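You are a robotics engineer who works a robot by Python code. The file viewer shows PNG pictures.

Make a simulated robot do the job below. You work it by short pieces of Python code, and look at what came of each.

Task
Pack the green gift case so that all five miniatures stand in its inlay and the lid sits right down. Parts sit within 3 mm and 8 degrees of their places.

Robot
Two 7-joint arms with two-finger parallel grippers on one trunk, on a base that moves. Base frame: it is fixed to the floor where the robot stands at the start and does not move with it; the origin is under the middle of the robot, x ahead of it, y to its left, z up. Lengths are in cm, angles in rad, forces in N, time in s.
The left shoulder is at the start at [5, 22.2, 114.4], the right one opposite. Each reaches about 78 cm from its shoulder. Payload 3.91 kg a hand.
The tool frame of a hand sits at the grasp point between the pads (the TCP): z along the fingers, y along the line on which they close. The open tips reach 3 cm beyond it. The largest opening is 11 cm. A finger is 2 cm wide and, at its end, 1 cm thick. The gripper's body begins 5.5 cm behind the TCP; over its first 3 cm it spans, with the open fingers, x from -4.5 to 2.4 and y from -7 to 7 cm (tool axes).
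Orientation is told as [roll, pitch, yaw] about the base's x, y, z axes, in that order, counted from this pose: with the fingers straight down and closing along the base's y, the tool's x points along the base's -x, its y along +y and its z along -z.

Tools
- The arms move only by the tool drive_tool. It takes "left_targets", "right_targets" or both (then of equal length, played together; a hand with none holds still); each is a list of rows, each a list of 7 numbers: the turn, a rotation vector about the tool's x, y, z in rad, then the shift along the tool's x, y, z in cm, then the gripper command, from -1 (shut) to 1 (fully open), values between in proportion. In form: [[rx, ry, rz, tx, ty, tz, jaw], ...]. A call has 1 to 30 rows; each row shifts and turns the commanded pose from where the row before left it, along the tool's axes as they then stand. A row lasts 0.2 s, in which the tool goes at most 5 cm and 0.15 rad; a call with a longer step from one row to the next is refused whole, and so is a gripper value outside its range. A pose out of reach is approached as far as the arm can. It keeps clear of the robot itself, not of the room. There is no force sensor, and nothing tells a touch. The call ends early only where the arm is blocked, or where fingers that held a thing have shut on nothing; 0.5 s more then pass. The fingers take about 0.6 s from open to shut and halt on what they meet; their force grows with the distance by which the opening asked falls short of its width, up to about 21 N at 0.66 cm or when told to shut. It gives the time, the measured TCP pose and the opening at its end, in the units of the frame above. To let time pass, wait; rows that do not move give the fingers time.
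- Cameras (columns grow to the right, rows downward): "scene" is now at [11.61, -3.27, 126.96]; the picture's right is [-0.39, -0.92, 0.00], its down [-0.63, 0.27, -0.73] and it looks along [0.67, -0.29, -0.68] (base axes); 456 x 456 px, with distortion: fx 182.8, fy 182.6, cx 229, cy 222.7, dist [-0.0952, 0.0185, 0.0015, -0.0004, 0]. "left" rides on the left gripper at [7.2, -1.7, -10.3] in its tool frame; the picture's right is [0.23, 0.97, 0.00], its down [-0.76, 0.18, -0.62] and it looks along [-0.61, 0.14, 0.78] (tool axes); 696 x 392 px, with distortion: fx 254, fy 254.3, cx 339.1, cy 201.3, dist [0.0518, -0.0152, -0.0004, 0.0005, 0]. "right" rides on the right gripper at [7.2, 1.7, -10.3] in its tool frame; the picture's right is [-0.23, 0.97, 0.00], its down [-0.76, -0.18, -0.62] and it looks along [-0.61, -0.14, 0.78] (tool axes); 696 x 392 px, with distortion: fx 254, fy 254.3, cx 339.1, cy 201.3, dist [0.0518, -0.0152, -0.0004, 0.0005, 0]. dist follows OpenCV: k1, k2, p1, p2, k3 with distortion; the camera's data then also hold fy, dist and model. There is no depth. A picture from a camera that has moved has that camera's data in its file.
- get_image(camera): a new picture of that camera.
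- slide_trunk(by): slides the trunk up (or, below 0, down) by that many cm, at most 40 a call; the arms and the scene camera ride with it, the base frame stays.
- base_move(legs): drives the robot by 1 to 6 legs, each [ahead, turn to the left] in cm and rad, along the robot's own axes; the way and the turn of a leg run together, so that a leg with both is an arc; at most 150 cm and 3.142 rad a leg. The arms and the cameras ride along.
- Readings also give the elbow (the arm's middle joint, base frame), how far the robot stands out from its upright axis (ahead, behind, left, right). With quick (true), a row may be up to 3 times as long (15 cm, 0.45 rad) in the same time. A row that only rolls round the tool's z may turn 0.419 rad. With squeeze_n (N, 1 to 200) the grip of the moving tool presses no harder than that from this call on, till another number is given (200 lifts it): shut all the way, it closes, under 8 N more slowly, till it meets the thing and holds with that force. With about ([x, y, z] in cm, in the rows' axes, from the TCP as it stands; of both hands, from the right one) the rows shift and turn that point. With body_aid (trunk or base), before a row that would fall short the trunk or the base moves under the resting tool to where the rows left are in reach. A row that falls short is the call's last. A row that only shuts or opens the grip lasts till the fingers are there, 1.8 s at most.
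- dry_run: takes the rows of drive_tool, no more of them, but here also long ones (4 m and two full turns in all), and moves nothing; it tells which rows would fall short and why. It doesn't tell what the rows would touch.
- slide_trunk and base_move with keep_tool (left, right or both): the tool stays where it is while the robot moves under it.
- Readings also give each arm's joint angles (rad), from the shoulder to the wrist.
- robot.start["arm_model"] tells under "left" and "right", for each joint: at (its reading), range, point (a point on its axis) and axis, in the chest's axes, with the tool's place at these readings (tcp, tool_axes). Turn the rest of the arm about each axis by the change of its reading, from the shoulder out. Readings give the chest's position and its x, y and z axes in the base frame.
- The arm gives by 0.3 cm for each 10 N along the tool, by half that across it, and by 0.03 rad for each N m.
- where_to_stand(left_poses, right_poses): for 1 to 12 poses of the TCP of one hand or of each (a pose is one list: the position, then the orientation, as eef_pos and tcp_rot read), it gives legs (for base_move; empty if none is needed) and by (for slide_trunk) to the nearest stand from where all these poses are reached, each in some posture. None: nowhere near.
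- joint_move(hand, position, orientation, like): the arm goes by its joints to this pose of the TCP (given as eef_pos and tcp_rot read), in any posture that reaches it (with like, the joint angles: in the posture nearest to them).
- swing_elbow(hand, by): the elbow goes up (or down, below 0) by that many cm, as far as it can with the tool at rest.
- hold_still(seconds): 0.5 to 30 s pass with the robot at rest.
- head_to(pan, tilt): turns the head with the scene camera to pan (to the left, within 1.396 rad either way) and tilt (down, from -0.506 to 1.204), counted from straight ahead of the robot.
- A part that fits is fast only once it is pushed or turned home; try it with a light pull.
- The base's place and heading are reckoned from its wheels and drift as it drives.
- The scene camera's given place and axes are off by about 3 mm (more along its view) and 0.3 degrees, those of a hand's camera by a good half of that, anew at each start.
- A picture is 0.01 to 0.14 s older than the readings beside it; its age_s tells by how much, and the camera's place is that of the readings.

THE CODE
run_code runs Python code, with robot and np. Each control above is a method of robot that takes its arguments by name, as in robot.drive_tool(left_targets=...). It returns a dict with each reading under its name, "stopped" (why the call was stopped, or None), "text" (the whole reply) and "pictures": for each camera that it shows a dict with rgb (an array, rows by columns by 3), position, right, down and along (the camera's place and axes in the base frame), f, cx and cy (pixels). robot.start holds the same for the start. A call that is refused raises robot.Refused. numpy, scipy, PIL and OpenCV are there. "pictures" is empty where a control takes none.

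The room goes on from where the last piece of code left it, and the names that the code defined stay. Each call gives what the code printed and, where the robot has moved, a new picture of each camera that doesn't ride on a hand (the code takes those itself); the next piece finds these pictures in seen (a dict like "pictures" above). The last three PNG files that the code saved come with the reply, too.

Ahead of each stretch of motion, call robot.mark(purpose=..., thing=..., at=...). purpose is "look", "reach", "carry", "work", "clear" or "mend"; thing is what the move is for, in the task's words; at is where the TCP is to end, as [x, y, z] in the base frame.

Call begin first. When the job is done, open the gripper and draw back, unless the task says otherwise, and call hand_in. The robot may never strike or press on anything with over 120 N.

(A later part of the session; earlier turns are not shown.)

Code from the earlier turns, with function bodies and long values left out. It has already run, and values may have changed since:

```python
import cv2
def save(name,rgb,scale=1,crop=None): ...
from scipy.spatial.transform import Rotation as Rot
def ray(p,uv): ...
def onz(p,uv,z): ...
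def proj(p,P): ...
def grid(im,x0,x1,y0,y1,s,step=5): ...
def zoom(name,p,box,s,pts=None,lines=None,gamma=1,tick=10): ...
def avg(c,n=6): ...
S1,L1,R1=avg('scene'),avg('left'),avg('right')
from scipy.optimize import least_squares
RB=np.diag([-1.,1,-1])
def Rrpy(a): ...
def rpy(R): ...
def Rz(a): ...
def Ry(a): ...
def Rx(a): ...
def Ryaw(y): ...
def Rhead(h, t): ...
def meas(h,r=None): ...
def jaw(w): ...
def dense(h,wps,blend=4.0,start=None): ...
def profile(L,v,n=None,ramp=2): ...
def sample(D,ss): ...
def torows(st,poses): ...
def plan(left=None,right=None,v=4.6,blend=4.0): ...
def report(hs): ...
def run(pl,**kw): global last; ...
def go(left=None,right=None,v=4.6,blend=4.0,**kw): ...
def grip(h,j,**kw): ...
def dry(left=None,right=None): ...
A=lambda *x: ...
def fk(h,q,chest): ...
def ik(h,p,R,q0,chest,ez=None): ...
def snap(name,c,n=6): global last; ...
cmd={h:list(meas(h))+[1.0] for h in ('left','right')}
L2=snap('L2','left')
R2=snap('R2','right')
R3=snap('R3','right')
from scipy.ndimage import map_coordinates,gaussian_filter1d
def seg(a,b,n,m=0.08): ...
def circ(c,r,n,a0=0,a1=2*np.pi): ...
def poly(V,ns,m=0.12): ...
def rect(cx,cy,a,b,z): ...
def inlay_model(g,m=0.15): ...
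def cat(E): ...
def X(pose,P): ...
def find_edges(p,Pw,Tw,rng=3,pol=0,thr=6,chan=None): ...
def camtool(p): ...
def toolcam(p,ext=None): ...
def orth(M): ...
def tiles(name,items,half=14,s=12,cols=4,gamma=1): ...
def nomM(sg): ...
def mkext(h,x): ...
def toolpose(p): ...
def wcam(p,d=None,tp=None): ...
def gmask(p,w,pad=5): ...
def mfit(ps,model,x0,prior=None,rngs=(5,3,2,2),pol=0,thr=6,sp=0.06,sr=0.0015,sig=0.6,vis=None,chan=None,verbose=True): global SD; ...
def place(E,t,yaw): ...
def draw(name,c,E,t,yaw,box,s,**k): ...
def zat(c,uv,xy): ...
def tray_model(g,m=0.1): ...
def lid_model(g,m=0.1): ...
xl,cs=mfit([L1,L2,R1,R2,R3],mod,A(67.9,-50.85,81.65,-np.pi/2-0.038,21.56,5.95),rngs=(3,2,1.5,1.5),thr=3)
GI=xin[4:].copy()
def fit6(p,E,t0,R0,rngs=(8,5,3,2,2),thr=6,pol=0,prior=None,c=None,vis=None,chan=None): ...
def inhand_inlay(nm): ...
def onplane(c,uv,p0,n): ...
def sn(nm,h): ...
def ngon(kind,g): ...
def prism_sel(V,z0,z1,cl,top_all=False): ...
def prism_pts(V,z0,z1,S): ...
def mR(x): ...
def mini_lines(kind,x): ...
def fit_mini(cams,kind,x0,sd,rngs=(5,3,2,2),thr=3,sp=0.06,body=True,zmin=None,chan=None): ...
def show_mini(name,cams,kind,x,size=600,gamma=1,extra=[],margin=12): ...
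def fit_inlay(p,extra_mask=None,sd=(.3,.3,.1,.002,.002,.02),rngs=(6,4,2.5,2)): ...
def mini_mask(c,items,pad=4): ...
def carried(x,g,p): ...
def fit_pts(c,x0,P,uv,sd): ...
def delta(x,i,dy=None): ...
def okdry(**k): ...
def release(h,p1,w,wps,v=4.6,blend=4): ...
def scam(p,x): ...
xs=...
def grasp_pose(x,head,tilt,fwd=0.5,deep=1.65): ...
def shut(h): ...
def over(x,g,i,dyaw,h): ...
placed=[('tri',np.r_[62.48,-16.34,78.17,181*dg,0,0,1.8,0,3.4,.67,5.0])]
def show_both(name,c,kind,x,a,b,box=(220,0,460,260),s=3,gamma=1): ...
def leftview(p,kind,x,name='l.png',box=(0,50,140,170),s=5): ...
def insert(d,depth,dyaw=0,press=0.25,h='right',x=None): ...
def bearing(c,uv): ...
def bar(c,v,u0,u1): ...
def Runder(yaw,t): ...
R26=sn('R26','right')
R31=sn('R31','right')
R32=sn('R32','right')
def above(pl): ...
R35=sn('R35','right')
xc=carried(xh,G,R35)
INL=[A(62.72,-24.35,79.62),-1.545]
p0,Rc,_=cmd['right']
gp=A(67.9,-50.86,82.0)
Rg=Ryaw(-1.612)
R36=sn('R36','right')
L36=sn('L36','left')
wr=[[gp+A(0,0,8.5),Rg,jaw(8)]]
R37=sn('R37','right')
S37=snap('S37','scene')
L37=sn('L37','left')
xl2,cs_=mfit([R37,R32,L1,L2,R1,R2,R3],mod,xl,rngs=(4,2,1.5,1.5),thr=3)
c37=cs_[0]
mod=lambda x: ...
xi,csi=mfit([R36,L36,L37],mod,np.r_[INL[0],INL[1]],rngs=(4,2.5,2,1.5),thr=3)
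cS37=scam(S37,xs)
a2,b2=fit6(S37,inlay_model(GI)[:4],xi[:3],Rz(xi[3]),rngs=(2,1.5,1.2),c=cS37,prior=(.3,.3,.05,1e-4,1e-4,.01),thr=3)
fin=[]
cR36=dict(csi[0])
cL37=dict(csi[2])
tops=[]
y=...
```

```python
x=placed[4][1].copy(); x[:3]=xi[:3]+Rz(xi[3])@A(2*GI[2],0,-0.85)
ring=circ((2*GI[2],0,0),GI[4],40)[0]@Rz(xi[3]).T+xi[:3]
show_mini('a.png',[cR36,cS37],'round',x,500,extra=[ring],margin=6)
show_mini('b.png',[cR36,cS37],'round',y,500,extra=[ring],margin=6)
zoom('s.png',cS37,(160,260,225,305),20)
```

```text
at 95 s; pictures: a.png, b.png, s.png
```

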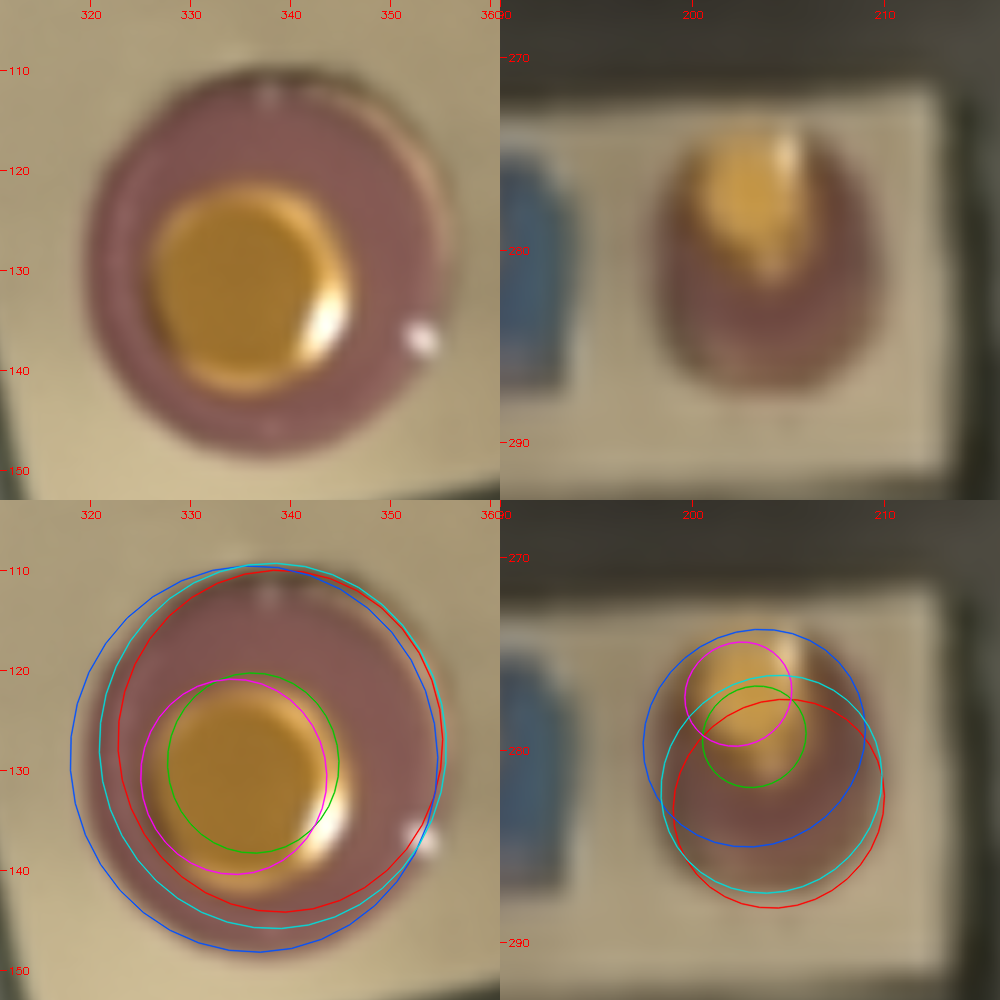

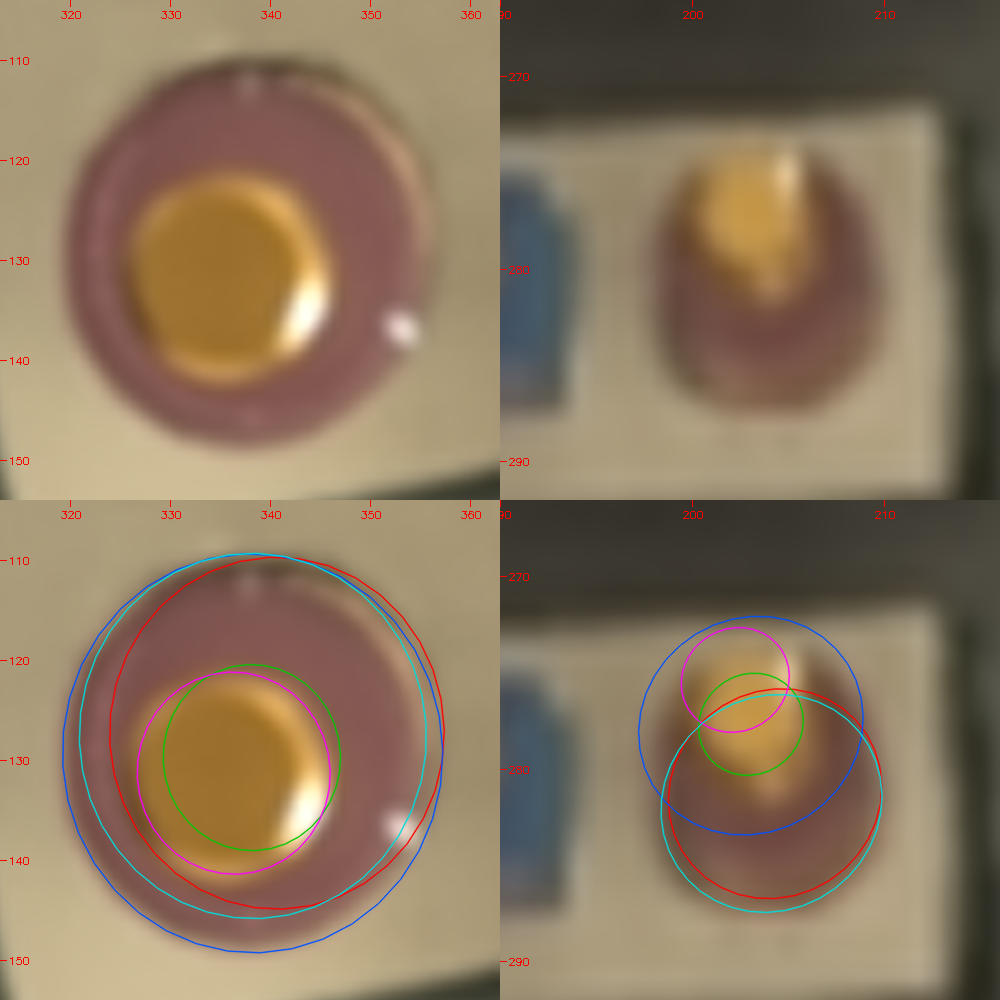

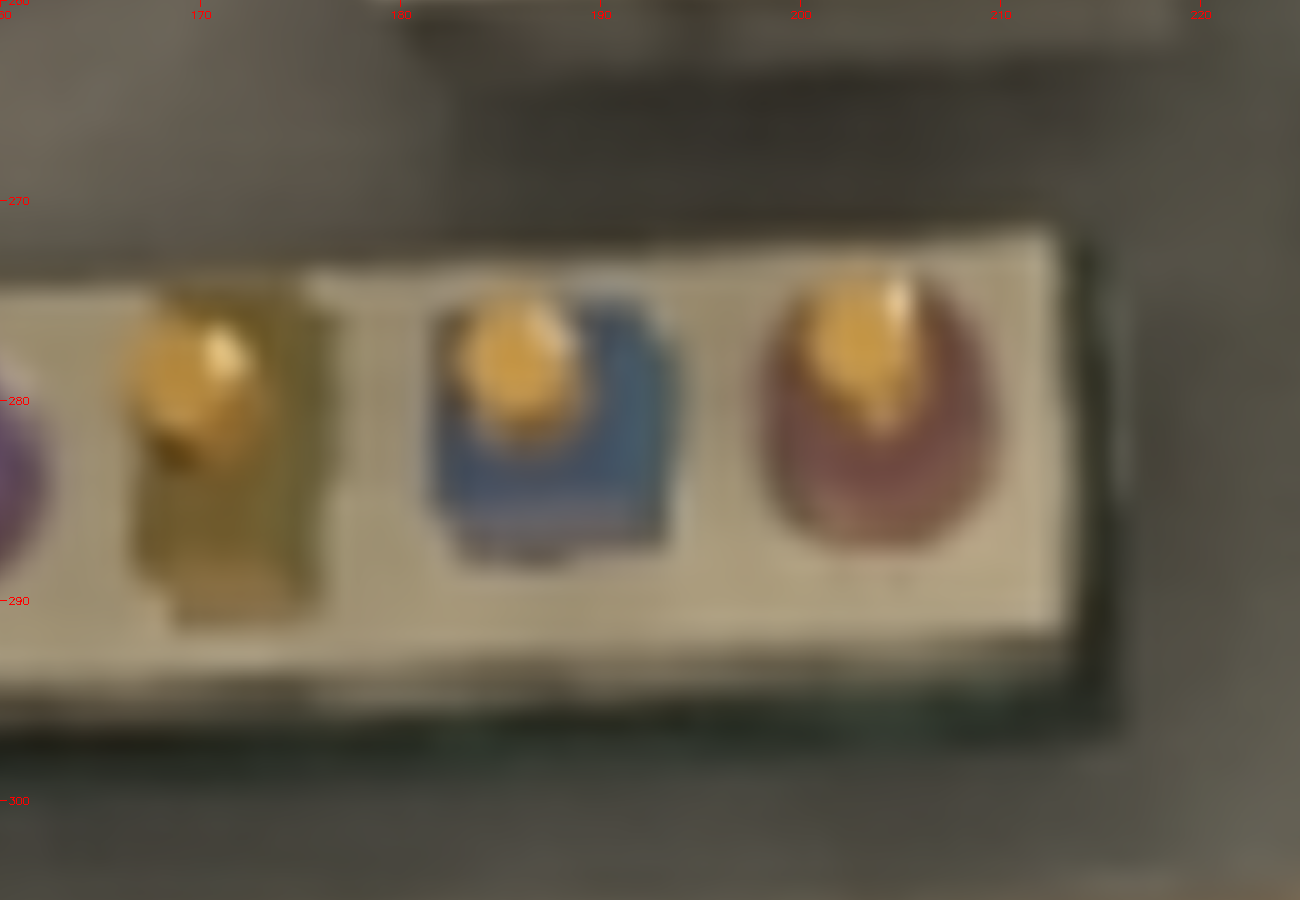

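```python
gp=A(67.92,-50.85,82.0)
go(right=[[gp,Rg,jaw(8)]],v=3)
R38=sn('R38','right')
shut('right')
R39=sn('R39','right')
def lidtex(c,t,R,s=30):
    u=np.arange(-6,6,1/s); v=np.arange(-2.2,2.2,1/s); U,V=np.meshgrid(u,v)
    P=np.stack([U.ravel(),V.ravel(),0*U.ravel()],1)@R.T+t; uv=proj(c,P).reshape(U.shape+(2,))
    return map_coordinates(np.asarray(c['rgb'],float)[...,0],[uv[...,1],uv[...,0]],order=1),c['mask'][np.clip(uv[...,1].astype(int),0,391),np.clip(uv[...,0].astype(int),0,695)]
from scipy.ndimage import gaussian_filter
bp=lambda im:gaussian_filter(im,2)-gaussian_filter(im,12)
ref=bp(lidtex(c37,xl2[:3],Rz(xl2[3]))[0])
def lid_inhand(p,t0,R0):
    tc=toolcam(p); P,T_=cat(lid_model(xl2[4:])); x=np.r_[np.zeros(6),1]
    for rng in (5,2.5):
        Rr=Rot.from_rotvec(x[3:6]).as_matrix()@R0
        q,n,ok=find_edges(tc,P@Rr.T+t0+x[:3],T_@Rr.T,rng,0,3); m=cv2.erode(lidtex(tc,t0+x[:3],Rr)[1].astype(np.uint8),np.ones((25,25)))>0
        def f(x):
            Rr=Rot.from_rotvec(x[3:6]).as_matrix()@R0
            return np.r_[((proj(tc,P@Rr.T+t0+x[:3])-q)*n).sum(1)[ok]/0.5,(bp(lidtex(tc,t0+x[:3],Rr)[0])*x[6]-ref)[m][::7]/25]
        s=least_squares(f,x,loss='soft_l1',diff_step=None,x_scale=[.1,.1,.1,.01,.01,.01,.1],jac='3-point',max_nfev=25); x=s.x
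    Rr=Rot.from_rotvec(x[3:6]).as_matrix()@R0
    print('lid in hand',t0+x[:3],Rot.from_matrix(Rr@RB).as_rotvec(),'gain',x[6],'rms',np.sqrt(np.mean(s.fun**2))); return t0+x[:3],Rr
t,R=toolpose(R38)
tl_,Rl_=lid_inhand(R38,R.T@(xl2[:3]-t),R.T@Rz(xl2[3]))
tl_,Rl_=lid_inhand(R39,tl_,Rl_)
draw('r.png',toolcam(R39),lid_model(xl2[4:],0)[::2],tl_,Rl_,(100,0,600,280),2.6)
```

```text
right at [ 67.95 -50.89  82.01] [-0.002, 0.0, -1.61] err [ 0.03 -0.04  0.01] [0.    0.002 0.002] w 7.83 q [1.108, 0.792, -1.585, 2.194, -2.033, 1.487, -0.101] elb [62.33, -78.8, 104.31]
t 96.3 chest [36.92, -37.14, 114.24] stopped None
right at [ 67.94 -50.88  82.01] [-0.002, 0.0, -1.61] err [ 0.02 -0.03  0.01] [0.    0.002 0.002] w 5.95 q [1.108, 0.792, -1.585, 2.194, -2.033, 1.485, -0.099] elb [62.33, -78.8, 104.31]
t 97.1 chest [36.92, -37.14, 114.24] stopped None
lid in hand [0.006 0.01  0.302] [-0.016  0.002 -0.   ] gain 0.9819269098913862 rms 0.17145210932029023
lid in hand [-0.026 -0.064  0.307] [-0.005  0.001  0.   ] gain 0.9861556376182559 rms 0.15334032607496775
at 97 s; pictures: scene, r.png
```

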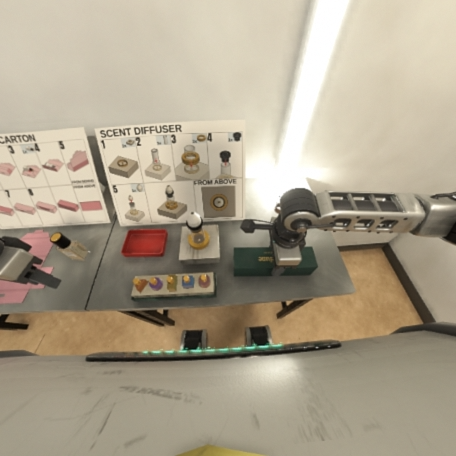

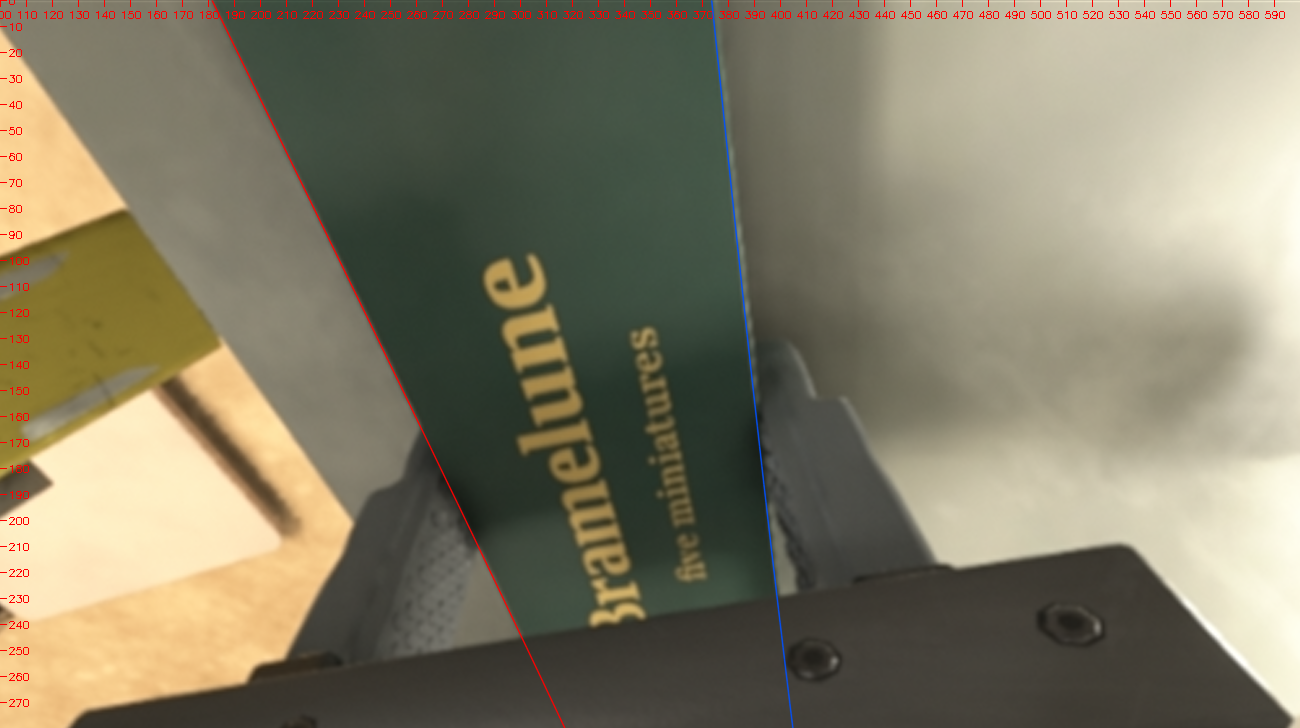

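```python
tg=A(62.69,-24.45,86.6); Rt=Ryaw(-1.547)
robot.mark(purpose="carry",thing="the lid",at=[62.69,-24.45,84.0])
wr=[[gp+A(0,0,3),Rg,-1],[A(63.8,-49,91),Ryaw(-1.56),-1],[tg+A(0,0,4.4),Rt,-1],[tg,Rt,-1]]
assert okdry(right=wr)
pl=plan(right=wr[:3],blend=5); st=cmd['right']; cmd['right']=pl['right'][-1]; pl['right']+=plan(right=wr[3:],v=2)['right']; cmd['right']=st
run(pl)
R40=sn('R40','right'); L40=sn('L40','left'); S40=snap('S40','scene')
tl_,Rl_=lid_inhand(R40,tl_,Rl_)
t,R=toolpose(R40); print('lid world',t+R@tl_,Rot.from_matrix(R@Rl_).as_euler('xyz'))
HL=5.83
def lid_edges(m=0):
    V=np.array(rect(0,0,xl2[4],xl2[5],0)); return poly(V,[30,14],m)+poly(V-A(0,0,HL),[30,14],m)+[seg(v,v-A(0,0,HL),12,m) for v in V]
def drawsafe(name,c,sets,box,s,gamma=1,pts=None):
    E=[e[0]@R.T+t for Es,t,R in sets for e in Es]
    E=[e[((e-c['position'])@c['along'])>0.45*np.linalg.norm(e-c['position'],axis=1)] for e in E]
    zoom(name,c,box,s,gamma=gamma,lines=[proj(c,e) for e in E if len(e)>1],pts=pts)
cl=wcam(L40)
zoom('l.png',cl,(0,50,200,190),6.5,gamma=0.7)
drawsafe('l2.png',cl,[(lid_edges(),t+R@tl_,R@Rl_)],(0,50,200,190),6.5,0.7)
save('r.png',R40['rgb'],2)
```

```text
every row is in reach
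right at [ 62.63 -24.56  86.53] [0.001, -0.002, -1.551] err [-0.06 -0.11 -0.07] [-0.002 -0.001 -0.004] w 5.95 q [1.23, -0.157, -1.618, 1.712, -1.906, 1.627, 0.284] elb [69.76, -52.53, 104.76]
t 100.6 chest [36.83, -37.18, 114.39] stopped None
lid in hand [-0.005 -0.057  0.274] [-0.01   0.005  0.003] gain 0.9918823677177114 rms 0.1673110635616201
lid world [ 62.569 -24.478  86.243] [ 0.011  0.004 -1.553]
at 101 s; pictures: scene, l.png, l2.png, r.png
```

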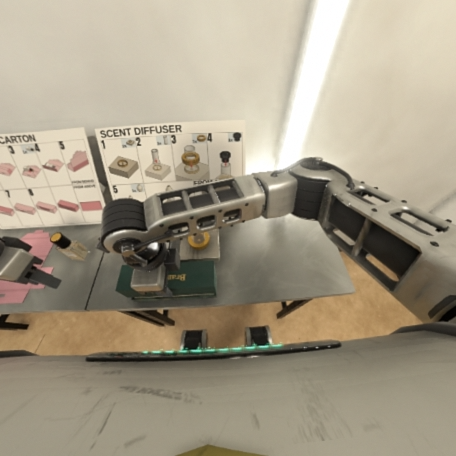

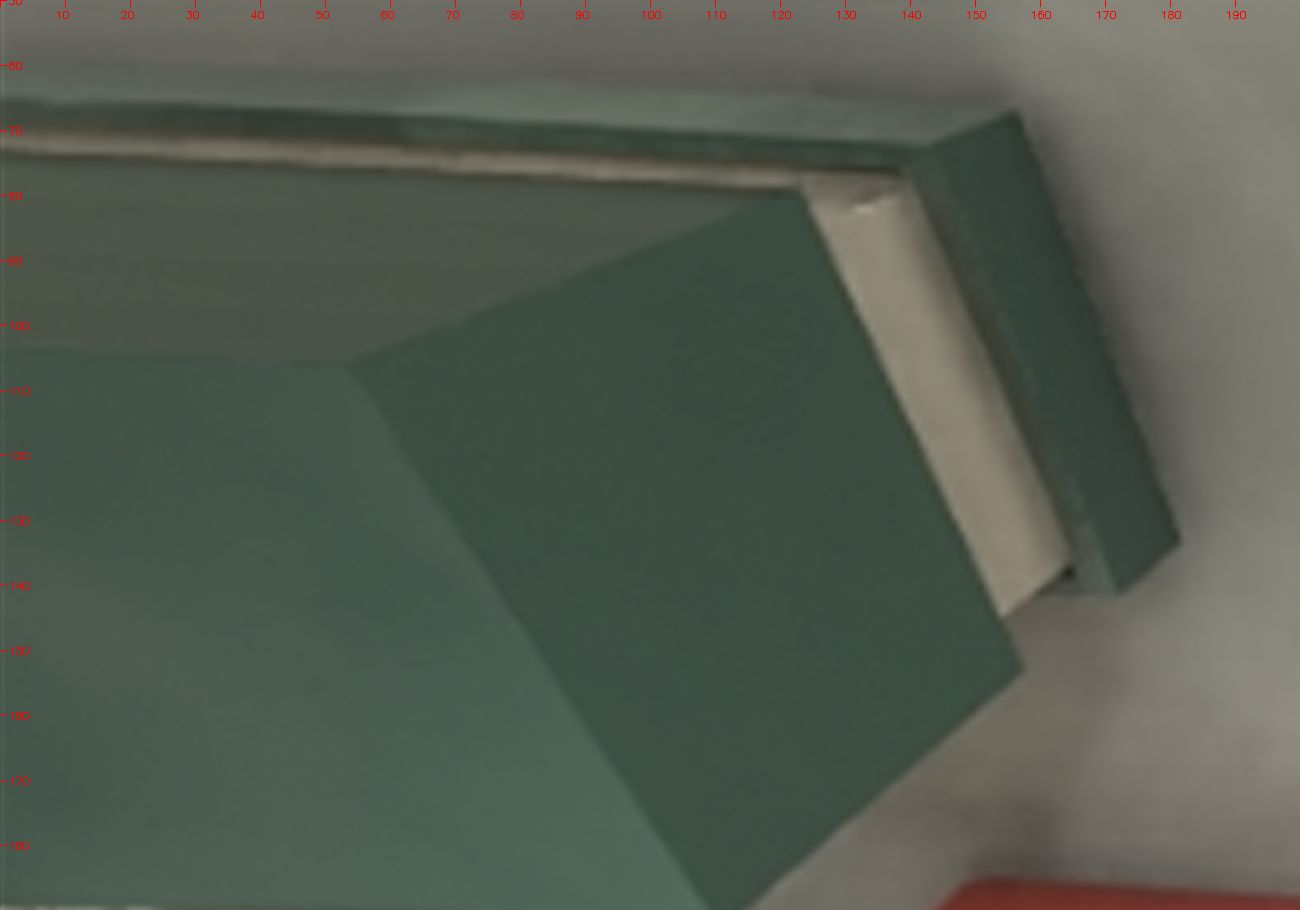

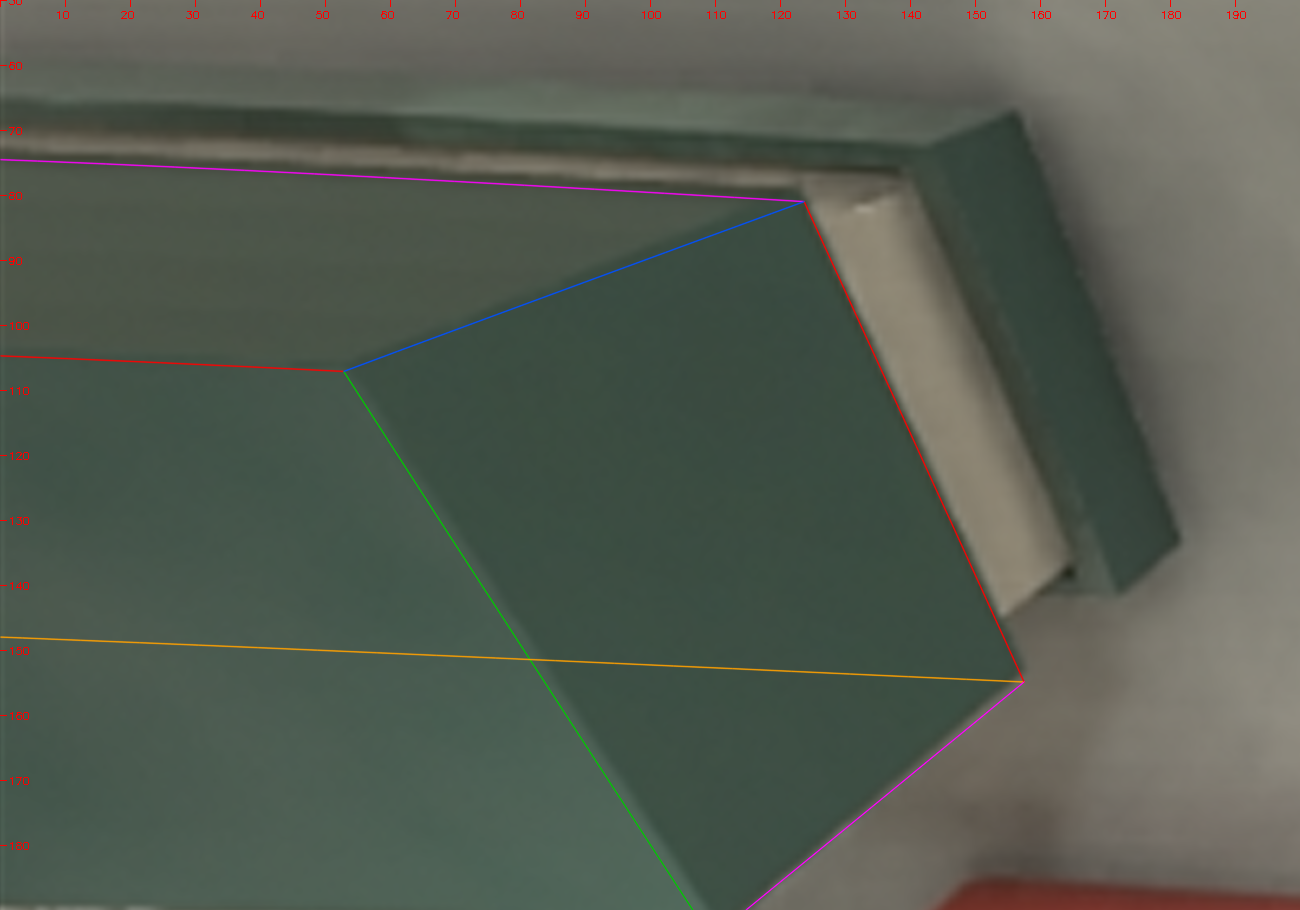

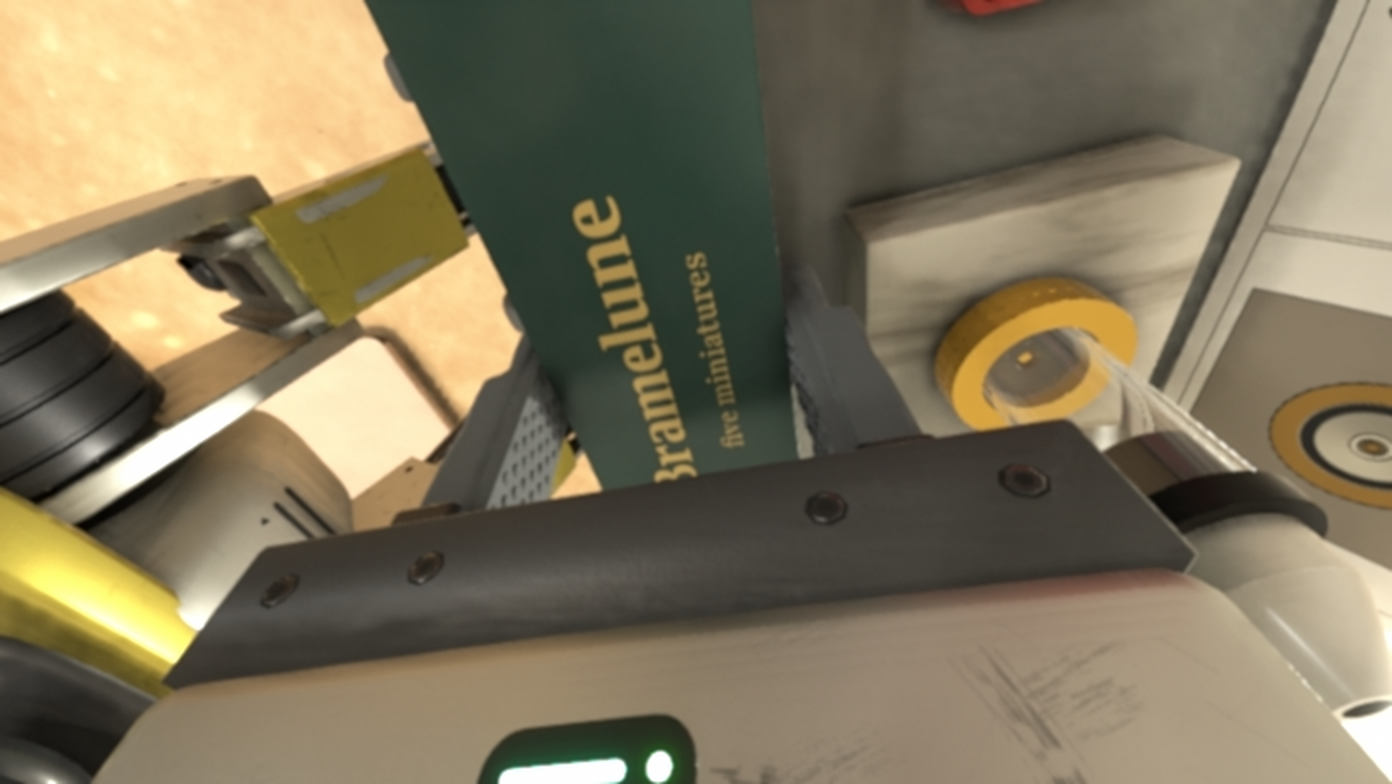

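```python
def shiftcam(cref,p,boxes,dist=None):
    """register picture p on cref by static patches -> small turn of the camera"""
    ds=[]
    for x0,y0,x1_,y1 in boxes:
        A_=np.asarray(cref['rgb'],float).mean(2); B_=np.asarray(p['rgb'],float).mean(2)
        h=lambda im:gaussian_filter(np.log(im+10),1)-gaussian_filter(np.log(im+10),3)
        A_,B_=h(A_),h(B_); V,U=np.mgrid[y0:y1,x0:x1_]
        s=least_squares(lambda d:(map_coordinates(B_,[V+d[1],U+d[0]],order=3)*d[2]-A_[V,U]).ravel(),[0.01,0.01,1]); ds.append((s.x[:2],((x0+x1_)/2,(y0+y1)/2)))
    print('  shifts',[d[0] for d in ds])
    P=np.array([ray(cref,u)[0]+30*ray(cref,u)[1] for d,u in ds]); uv=np.array([d+u for d,u in ds])
    s=least_squares(lambda r:np.r_[(proj(scam(cref,np.r_[0,0,0,r]),P)-uv).ravel()/.05,r/.002],np.zeros(3),x_scale=1e-3)
    q=scam(cref,np.r_[0,0,0,s.x]); q['rgb']=p['rgb']; return q
def lid_off(Lp,Sp,Rp):
    t,R=toolpose(Rp); t0=t+R@tl_; yw=Rot.from_matrix(R@Rl_).as_euler('xyz')[2]
    cl=shiftcam(cL37,Lp,[(150,60,170,85),(172,115,190,145)]); E=lid_edges(0.06)
    a_,b_=fit6(Lp,[E[0],E[3],E[4],E[7],E[8],E[11]],t0,Rz(yw),rngs=(3,2,1.5,1.5),c=cl,prior=(.3,.3,.06,.004,.003,.01),thr=1.2)
    loc=lambda v:Rz(-xi[3])@(v-xi[:3])
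    print('LEFT cam: bottom centre',loc(a_+b_@A(0,0,-HL)),'left end',loc(a_+b_@A(-10.79,0,-HL)),'euler',Rot.from_matrix(b_).as_euler('xyz')-A(0,0,xi[3]))
    cs=shiftcam(cS37,Sp,[(122,228,165,250),(198,180,240,218),(330,280,360,300)])
    a2,b2=fit6(Sp,[E[0],E[1],E[2],E[3]],t0,Rz(yw),rngs=(1.5,1.2,1.2),c=cs,prior=(.3,.3,.05,.003,.003,.01),thr=2)
    print('SCENE: top centre',loc(a2),'euler',Rot.from_matrix(b2).as_euler('xyz')-A(0,0,xi[3]))
    print('READING: top centre',loc(t0),yw-xi[3])
    drawsafe('l.png',cl,[(lid_edges(),a_,b_)],(0,50,200,220),6,0.7)
    drawsafe('s.png',cs,[(lid_edges()[:4],a2,b2)],(105,245,230,310),10,0.7)
    zoom('s0.png',cs,(105,245,230,310),10,gamma=0.7)
    return cl,cs
cl,cs=lid_off(L40,S40,R40)
```

```text
shifts [array([ 0.02 , -0.034]), array([0.031, 0.011])]
  n 66 mad 0.10 dx [-0.049  0.041  0.033  0.    -0.001  0.003] sd [0.028 0.032 0.046 0.002 0.002 0.002]
LEFT cam: bottom centre [-0.019 -0.163  0.764] left end [-10.809  -0.124   0.767] euler [ 0.001  0.    -0.004]
  shifts [array([1.468, 1.357]), array([ 1.669, -0.576]), array([-0.451,  0.676])]
  n 66 mad 0.11 dx [ 0.013  0.145  0.007 -0.    -0.     0.004] sd [0.042 0.031 0.045 0.003 0.003 0.004]
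SCENE: top centre [-0.121 -0.102  6.569] euler [ 0.    -0.    -0.002]
READING: top centre [ 0.024 -0.118  6.562] -0.006462314039377137
at 101 s; pictures: l.png, s.png, s0.png
```

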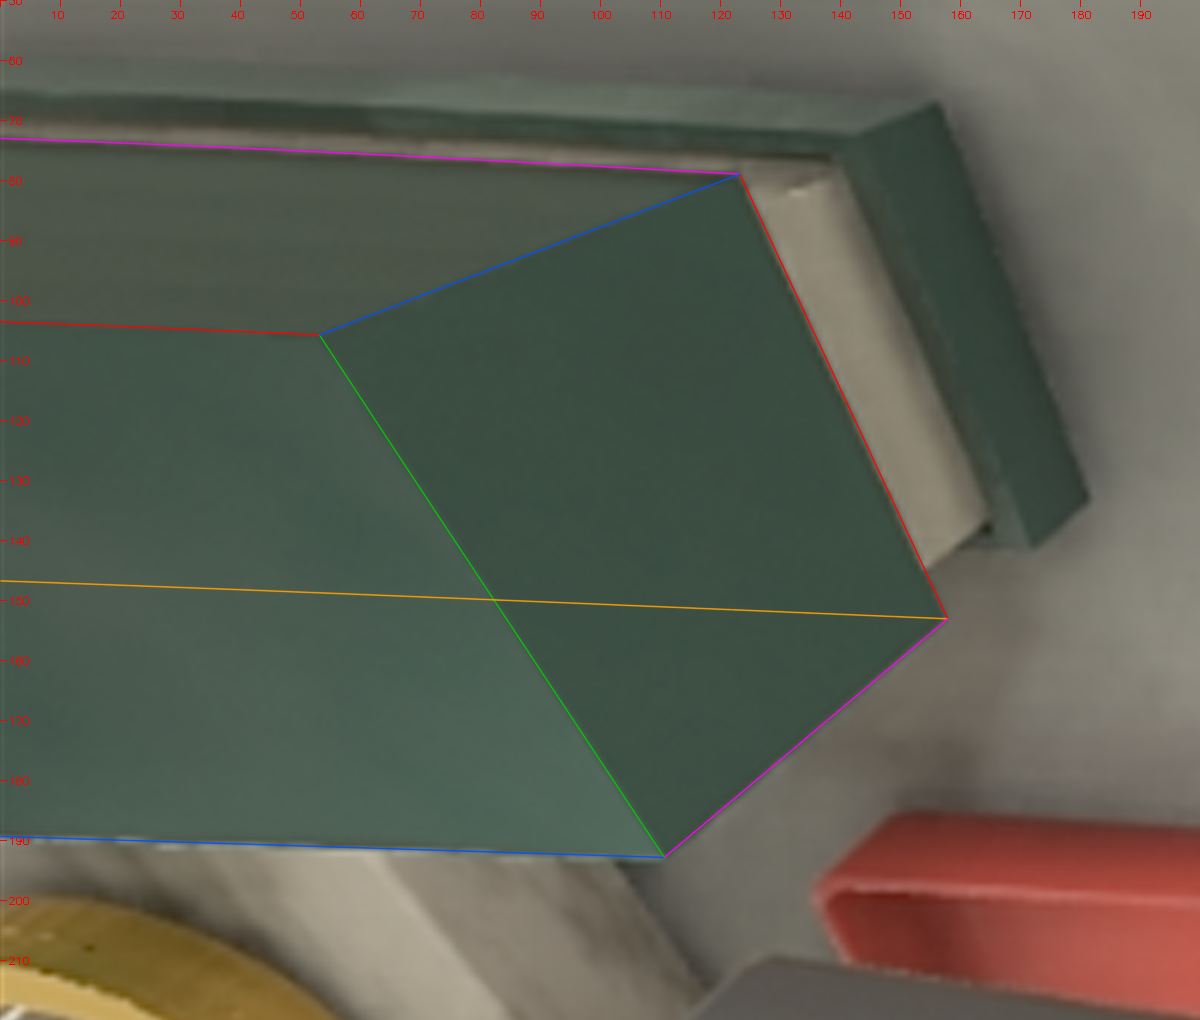

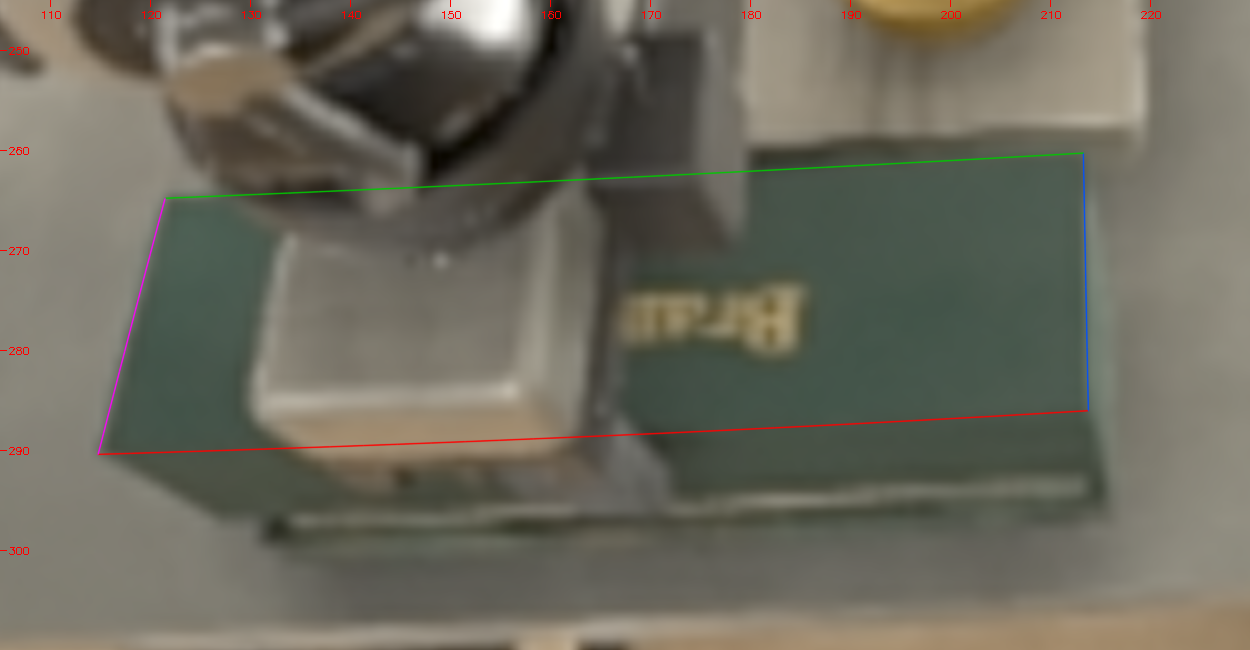

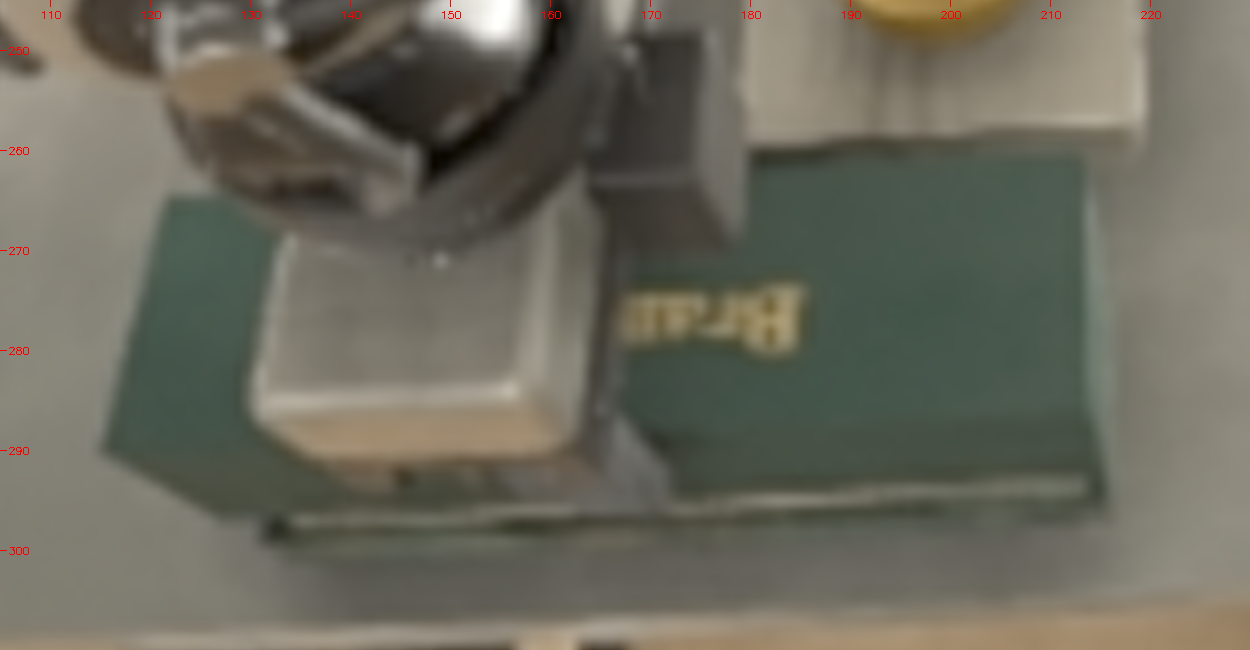

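```python
def lid_left(Lp,Rp,name='l.png'):
    t,R=toolpose(Rp); t0=t+R@tl_; yw=Rot.from_matrix(R@Rl_).as_euler('xyz')[2]
    cl=shiftcam(cL37,Lp,[(150,60,170,85),(174,115,190,140)]); E=lid_edges(0.06)
    a_,b_=fit6(Lp,[E[0],E[3],E[4],E[7],E[8],E[11]],t0,Rz(yw),rngs=(3,2,1.5,1.5),c=cl,prior=(.3,.3,.06,.004,.003,.01),thr=1.2)
    loc=lambda v:Rz(-xi[3])@(v-xi[:3]); e=Rot.from_matrix(b_).as_euler('xyz')-A(0,0,xi[3])
    print('LEFT cam: bottom centre',loc(a_+b_@A(0,0,-HL)),'left end',loc(a_+b_@A(-10.79,0,-HL)),'euler',e)
    print('READING: top centre',loc(t0),yw-xi[3])
    zoom(name,cl,(0,50,200,220),6,gamma=0.7); return loc(a_+b_@A(0,0,-HL)),e
p0,Rc,_=cmd['right']
go(right=[[p0+A(0.15,-0.02,-0.45),Rz(0.004)@Rc,-1]],v=0.6)
R41=sn('R41','right'); L41=sn('L41','left')
o,e=lid_left(L41,R41)
```

```text
right at [ 62.75 -24.5   86.04] [0.001, -0.003, -1.54] err [-0.09 -0.03 -0.11] [-0.003 -0.001  0.003] w 5.95 q [1.225, -0.155, -1.627, 1.705, -1.911, 1.618, 0.269] elb [69.08, -52.62, 104.76]
t 101.1 chest [36.84, -37.18, 114.39] stopped None
  shifts [array([0.026, 0.007]), array([0.03 , 0.077])]
  n 66 mad 0.11 dx [0.007 0.002 0.075 0.003 0.    0.   ] sd [0.03  0.036 0.049 0.002 0.002 0.002]
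LEFT cam: bottom centre [ 0.054 -0.014  0.33 ] left end [-10.736  -0.058   0.364] euler [-0.     0.003  0.004]
READING: top centre [ 0.074 -0.02   6.085] 0.0036410593360178822
at 101 s; pictures: scene, l.png
```

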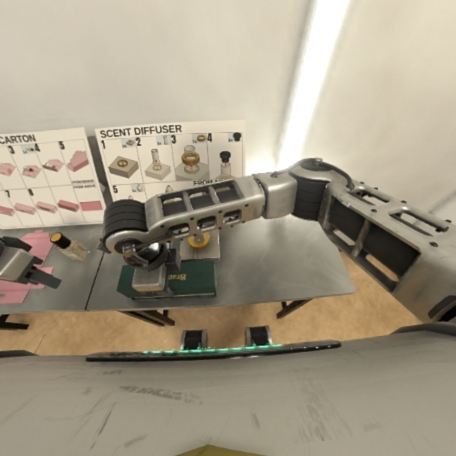

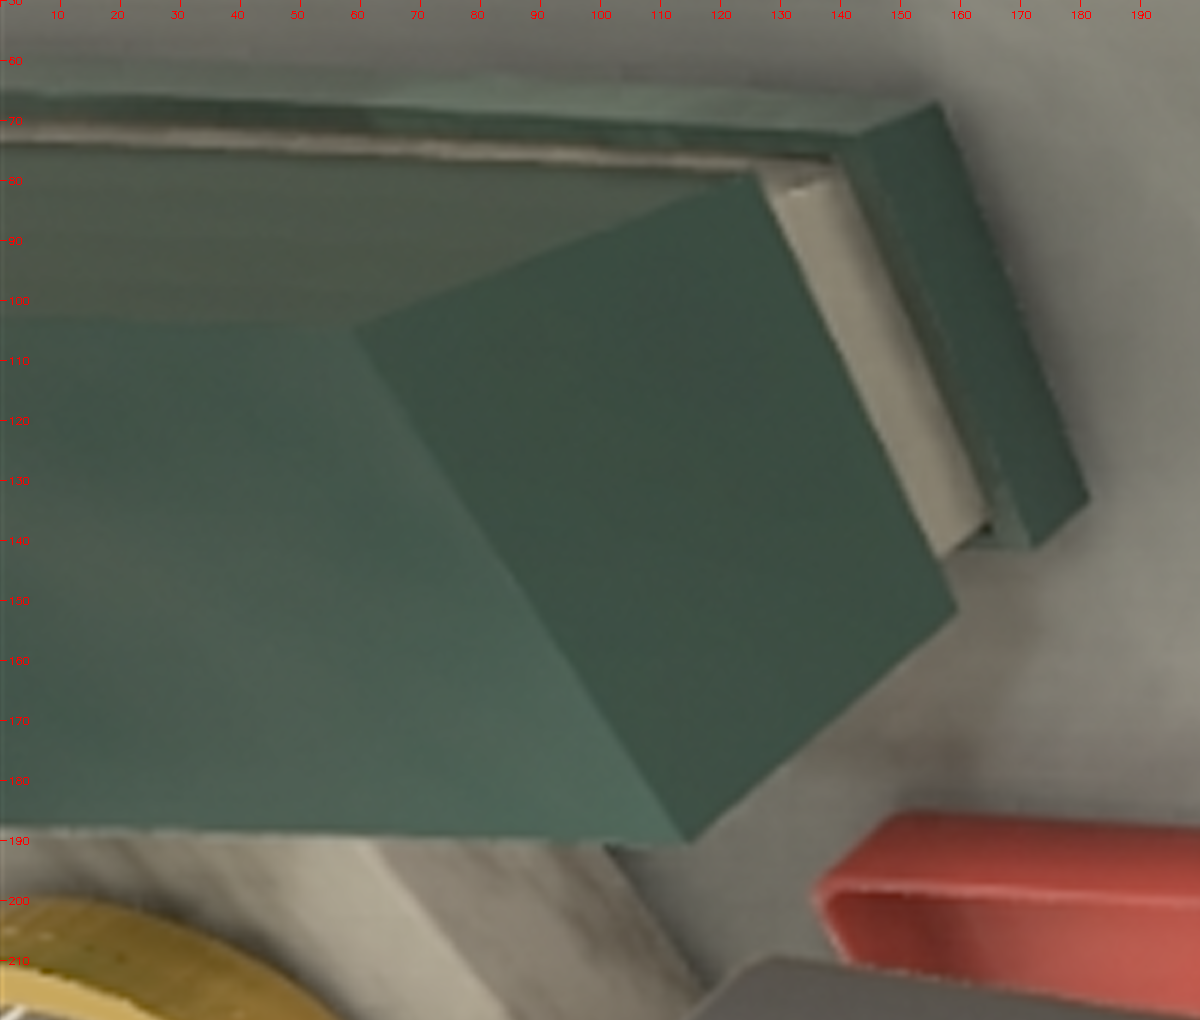

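```python
p0,Rc,_=cmd['right']
go(right=[[p0+A(0.0,0.03,-0.9),Rz(-0.002)@Rc,-1]],v=0.5)
R42=sn('R42','right'); L42=sn('L42','left')
lid_inhand(R42,tl_,Rl_)
o,e=lid_left(L42,R42)
```

```text
right at [ 62.85 -24.49  85.21] [-0.001, -0.001, -1.547] err [ 0.01 -0.05 -0.04] [-0.001  0.001 -0.002] w 5.95 q [1.213, -0.154, -1.641, 1.691, -1.922, 1.6, 0.265] elb [69.22, -52.45, 104.16]
t 102.4 chest [36.83, -37.18, 114.39] stopped None
lid in hand [-0.008 -0.059  0.279] [-0.01   0.005  0.003] gain 1.0238694080892443 rms 0.15620923535486175
  shifts [array([0.134, 0.125]), array([0.13 , 0.151])]
  n 70 mad 0.19 dx [-0.124  0.007  0.069  0.002  0.003  0.001] sd [0.036 0.035 0.049 0.002 0.002 0.003]
LEFT cam: bottom centre [-0.    -0.041 -0.51 ] left end [-10.79   -0.021  -0.488] euler [-0.003  0.002 -0.002]
READING: top centre [0.021 0.099 5.251] -0.0031978083236079424
at 102 s; pictures: scene, l.png
```

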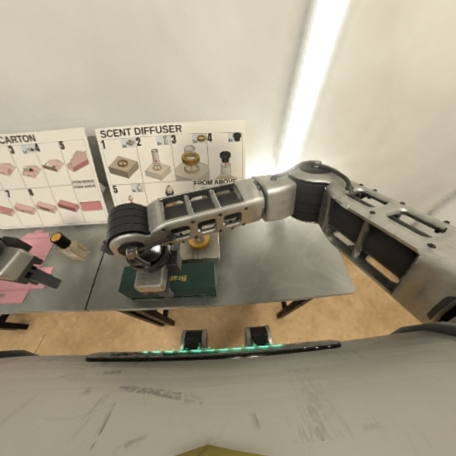

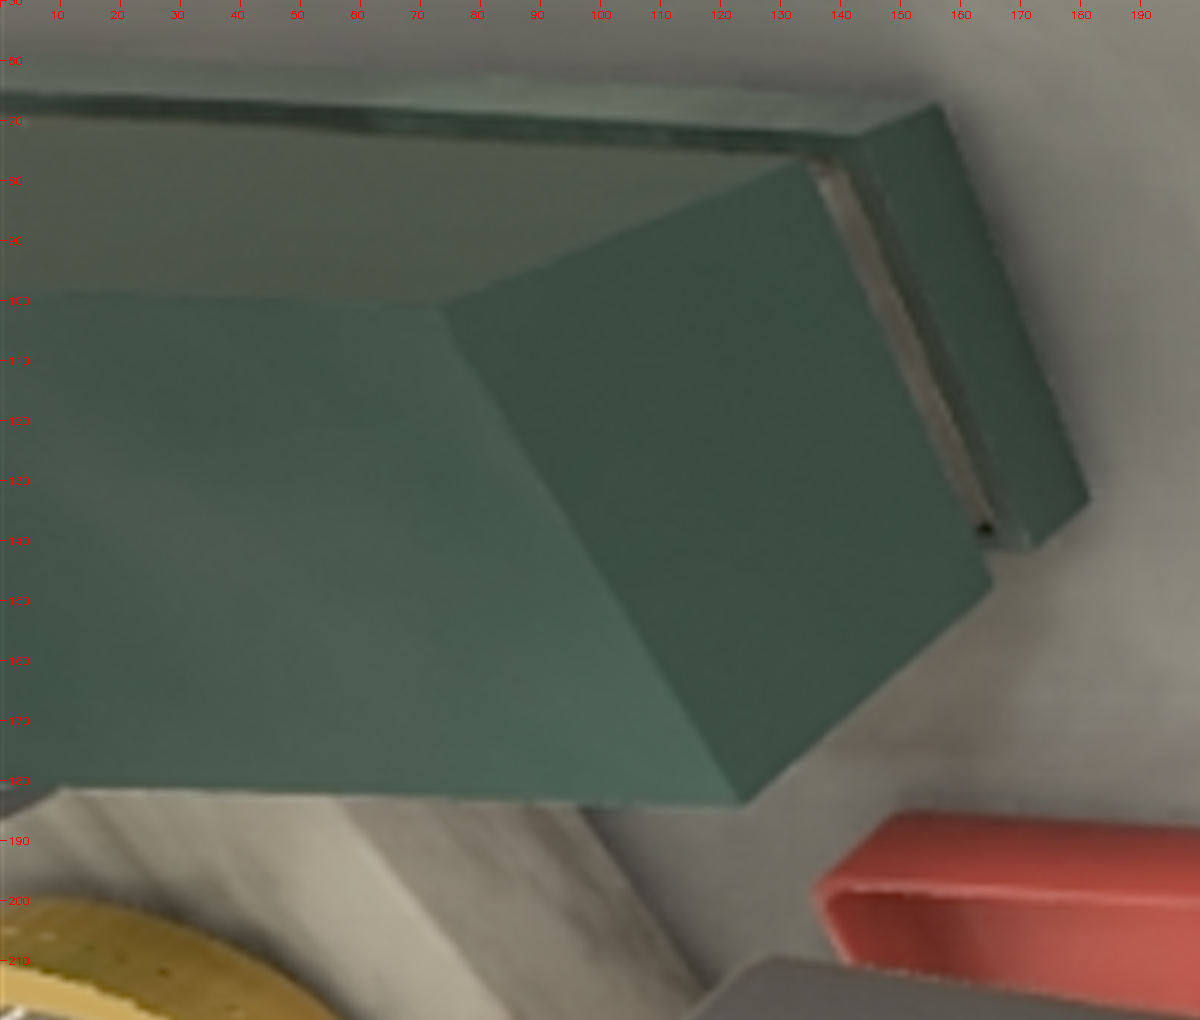

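```python
p0,Rc,_=cmd['right']
robot.mark(purpose="work",thing="the lid",at=[62.8,-24.47,83.95])
go(right=[[p0+A(0.0,-0.04,-1.85),Rc,-1]],v=0.55)
R43=sn('R43','right'); L43=sn('L43','left'); S43=snap('S43','scene')
lid_inhand(R43,tl_,Rl_)
o,e=lid_left(L43,R43)
zoom('s.png',S43,(105,245,230,310),10,gamma=0.7)
```

```text
right at [ 62.74 -24.53  84.28] [0.002, -0.002, -1.547] err [-0.1  -0.05  0.88] [-0.002 -0.002 -0.002] w 5.95 q [1.197, -0.154, -1.663, 1.677, -1.941, 1.58, 0.258] elb [69.08, -52.69, 103.57]
t 103.8 chest [36.82, -37.19, 114.43] stopped None
lid in hand [-0.007 -0.058  0.275] [-0.01   0.005  0.003] gain 0.9953214344074303 rms 0.16070346187699405
  shifts [array([0.673, 0.406]), array([0.67 , 0.425])]
  n 70 mad 0.20 dx [-0.167  0.186  0.063  0.006  0.004 -0.008] sd [0.028 0.035 0.049 0.003 0.002 0.002]
LEFT cam: bottom centre [-0.135 -0.165 -1.467] left end [-10.925  -0.057  -1.404] euler [-0.004  0.006 -0.01 ]
READING: top centre [0.089 0.021 4.3  ] -0.002367893845701907
at 104 s; pictures: scene, l.png, s.png
```

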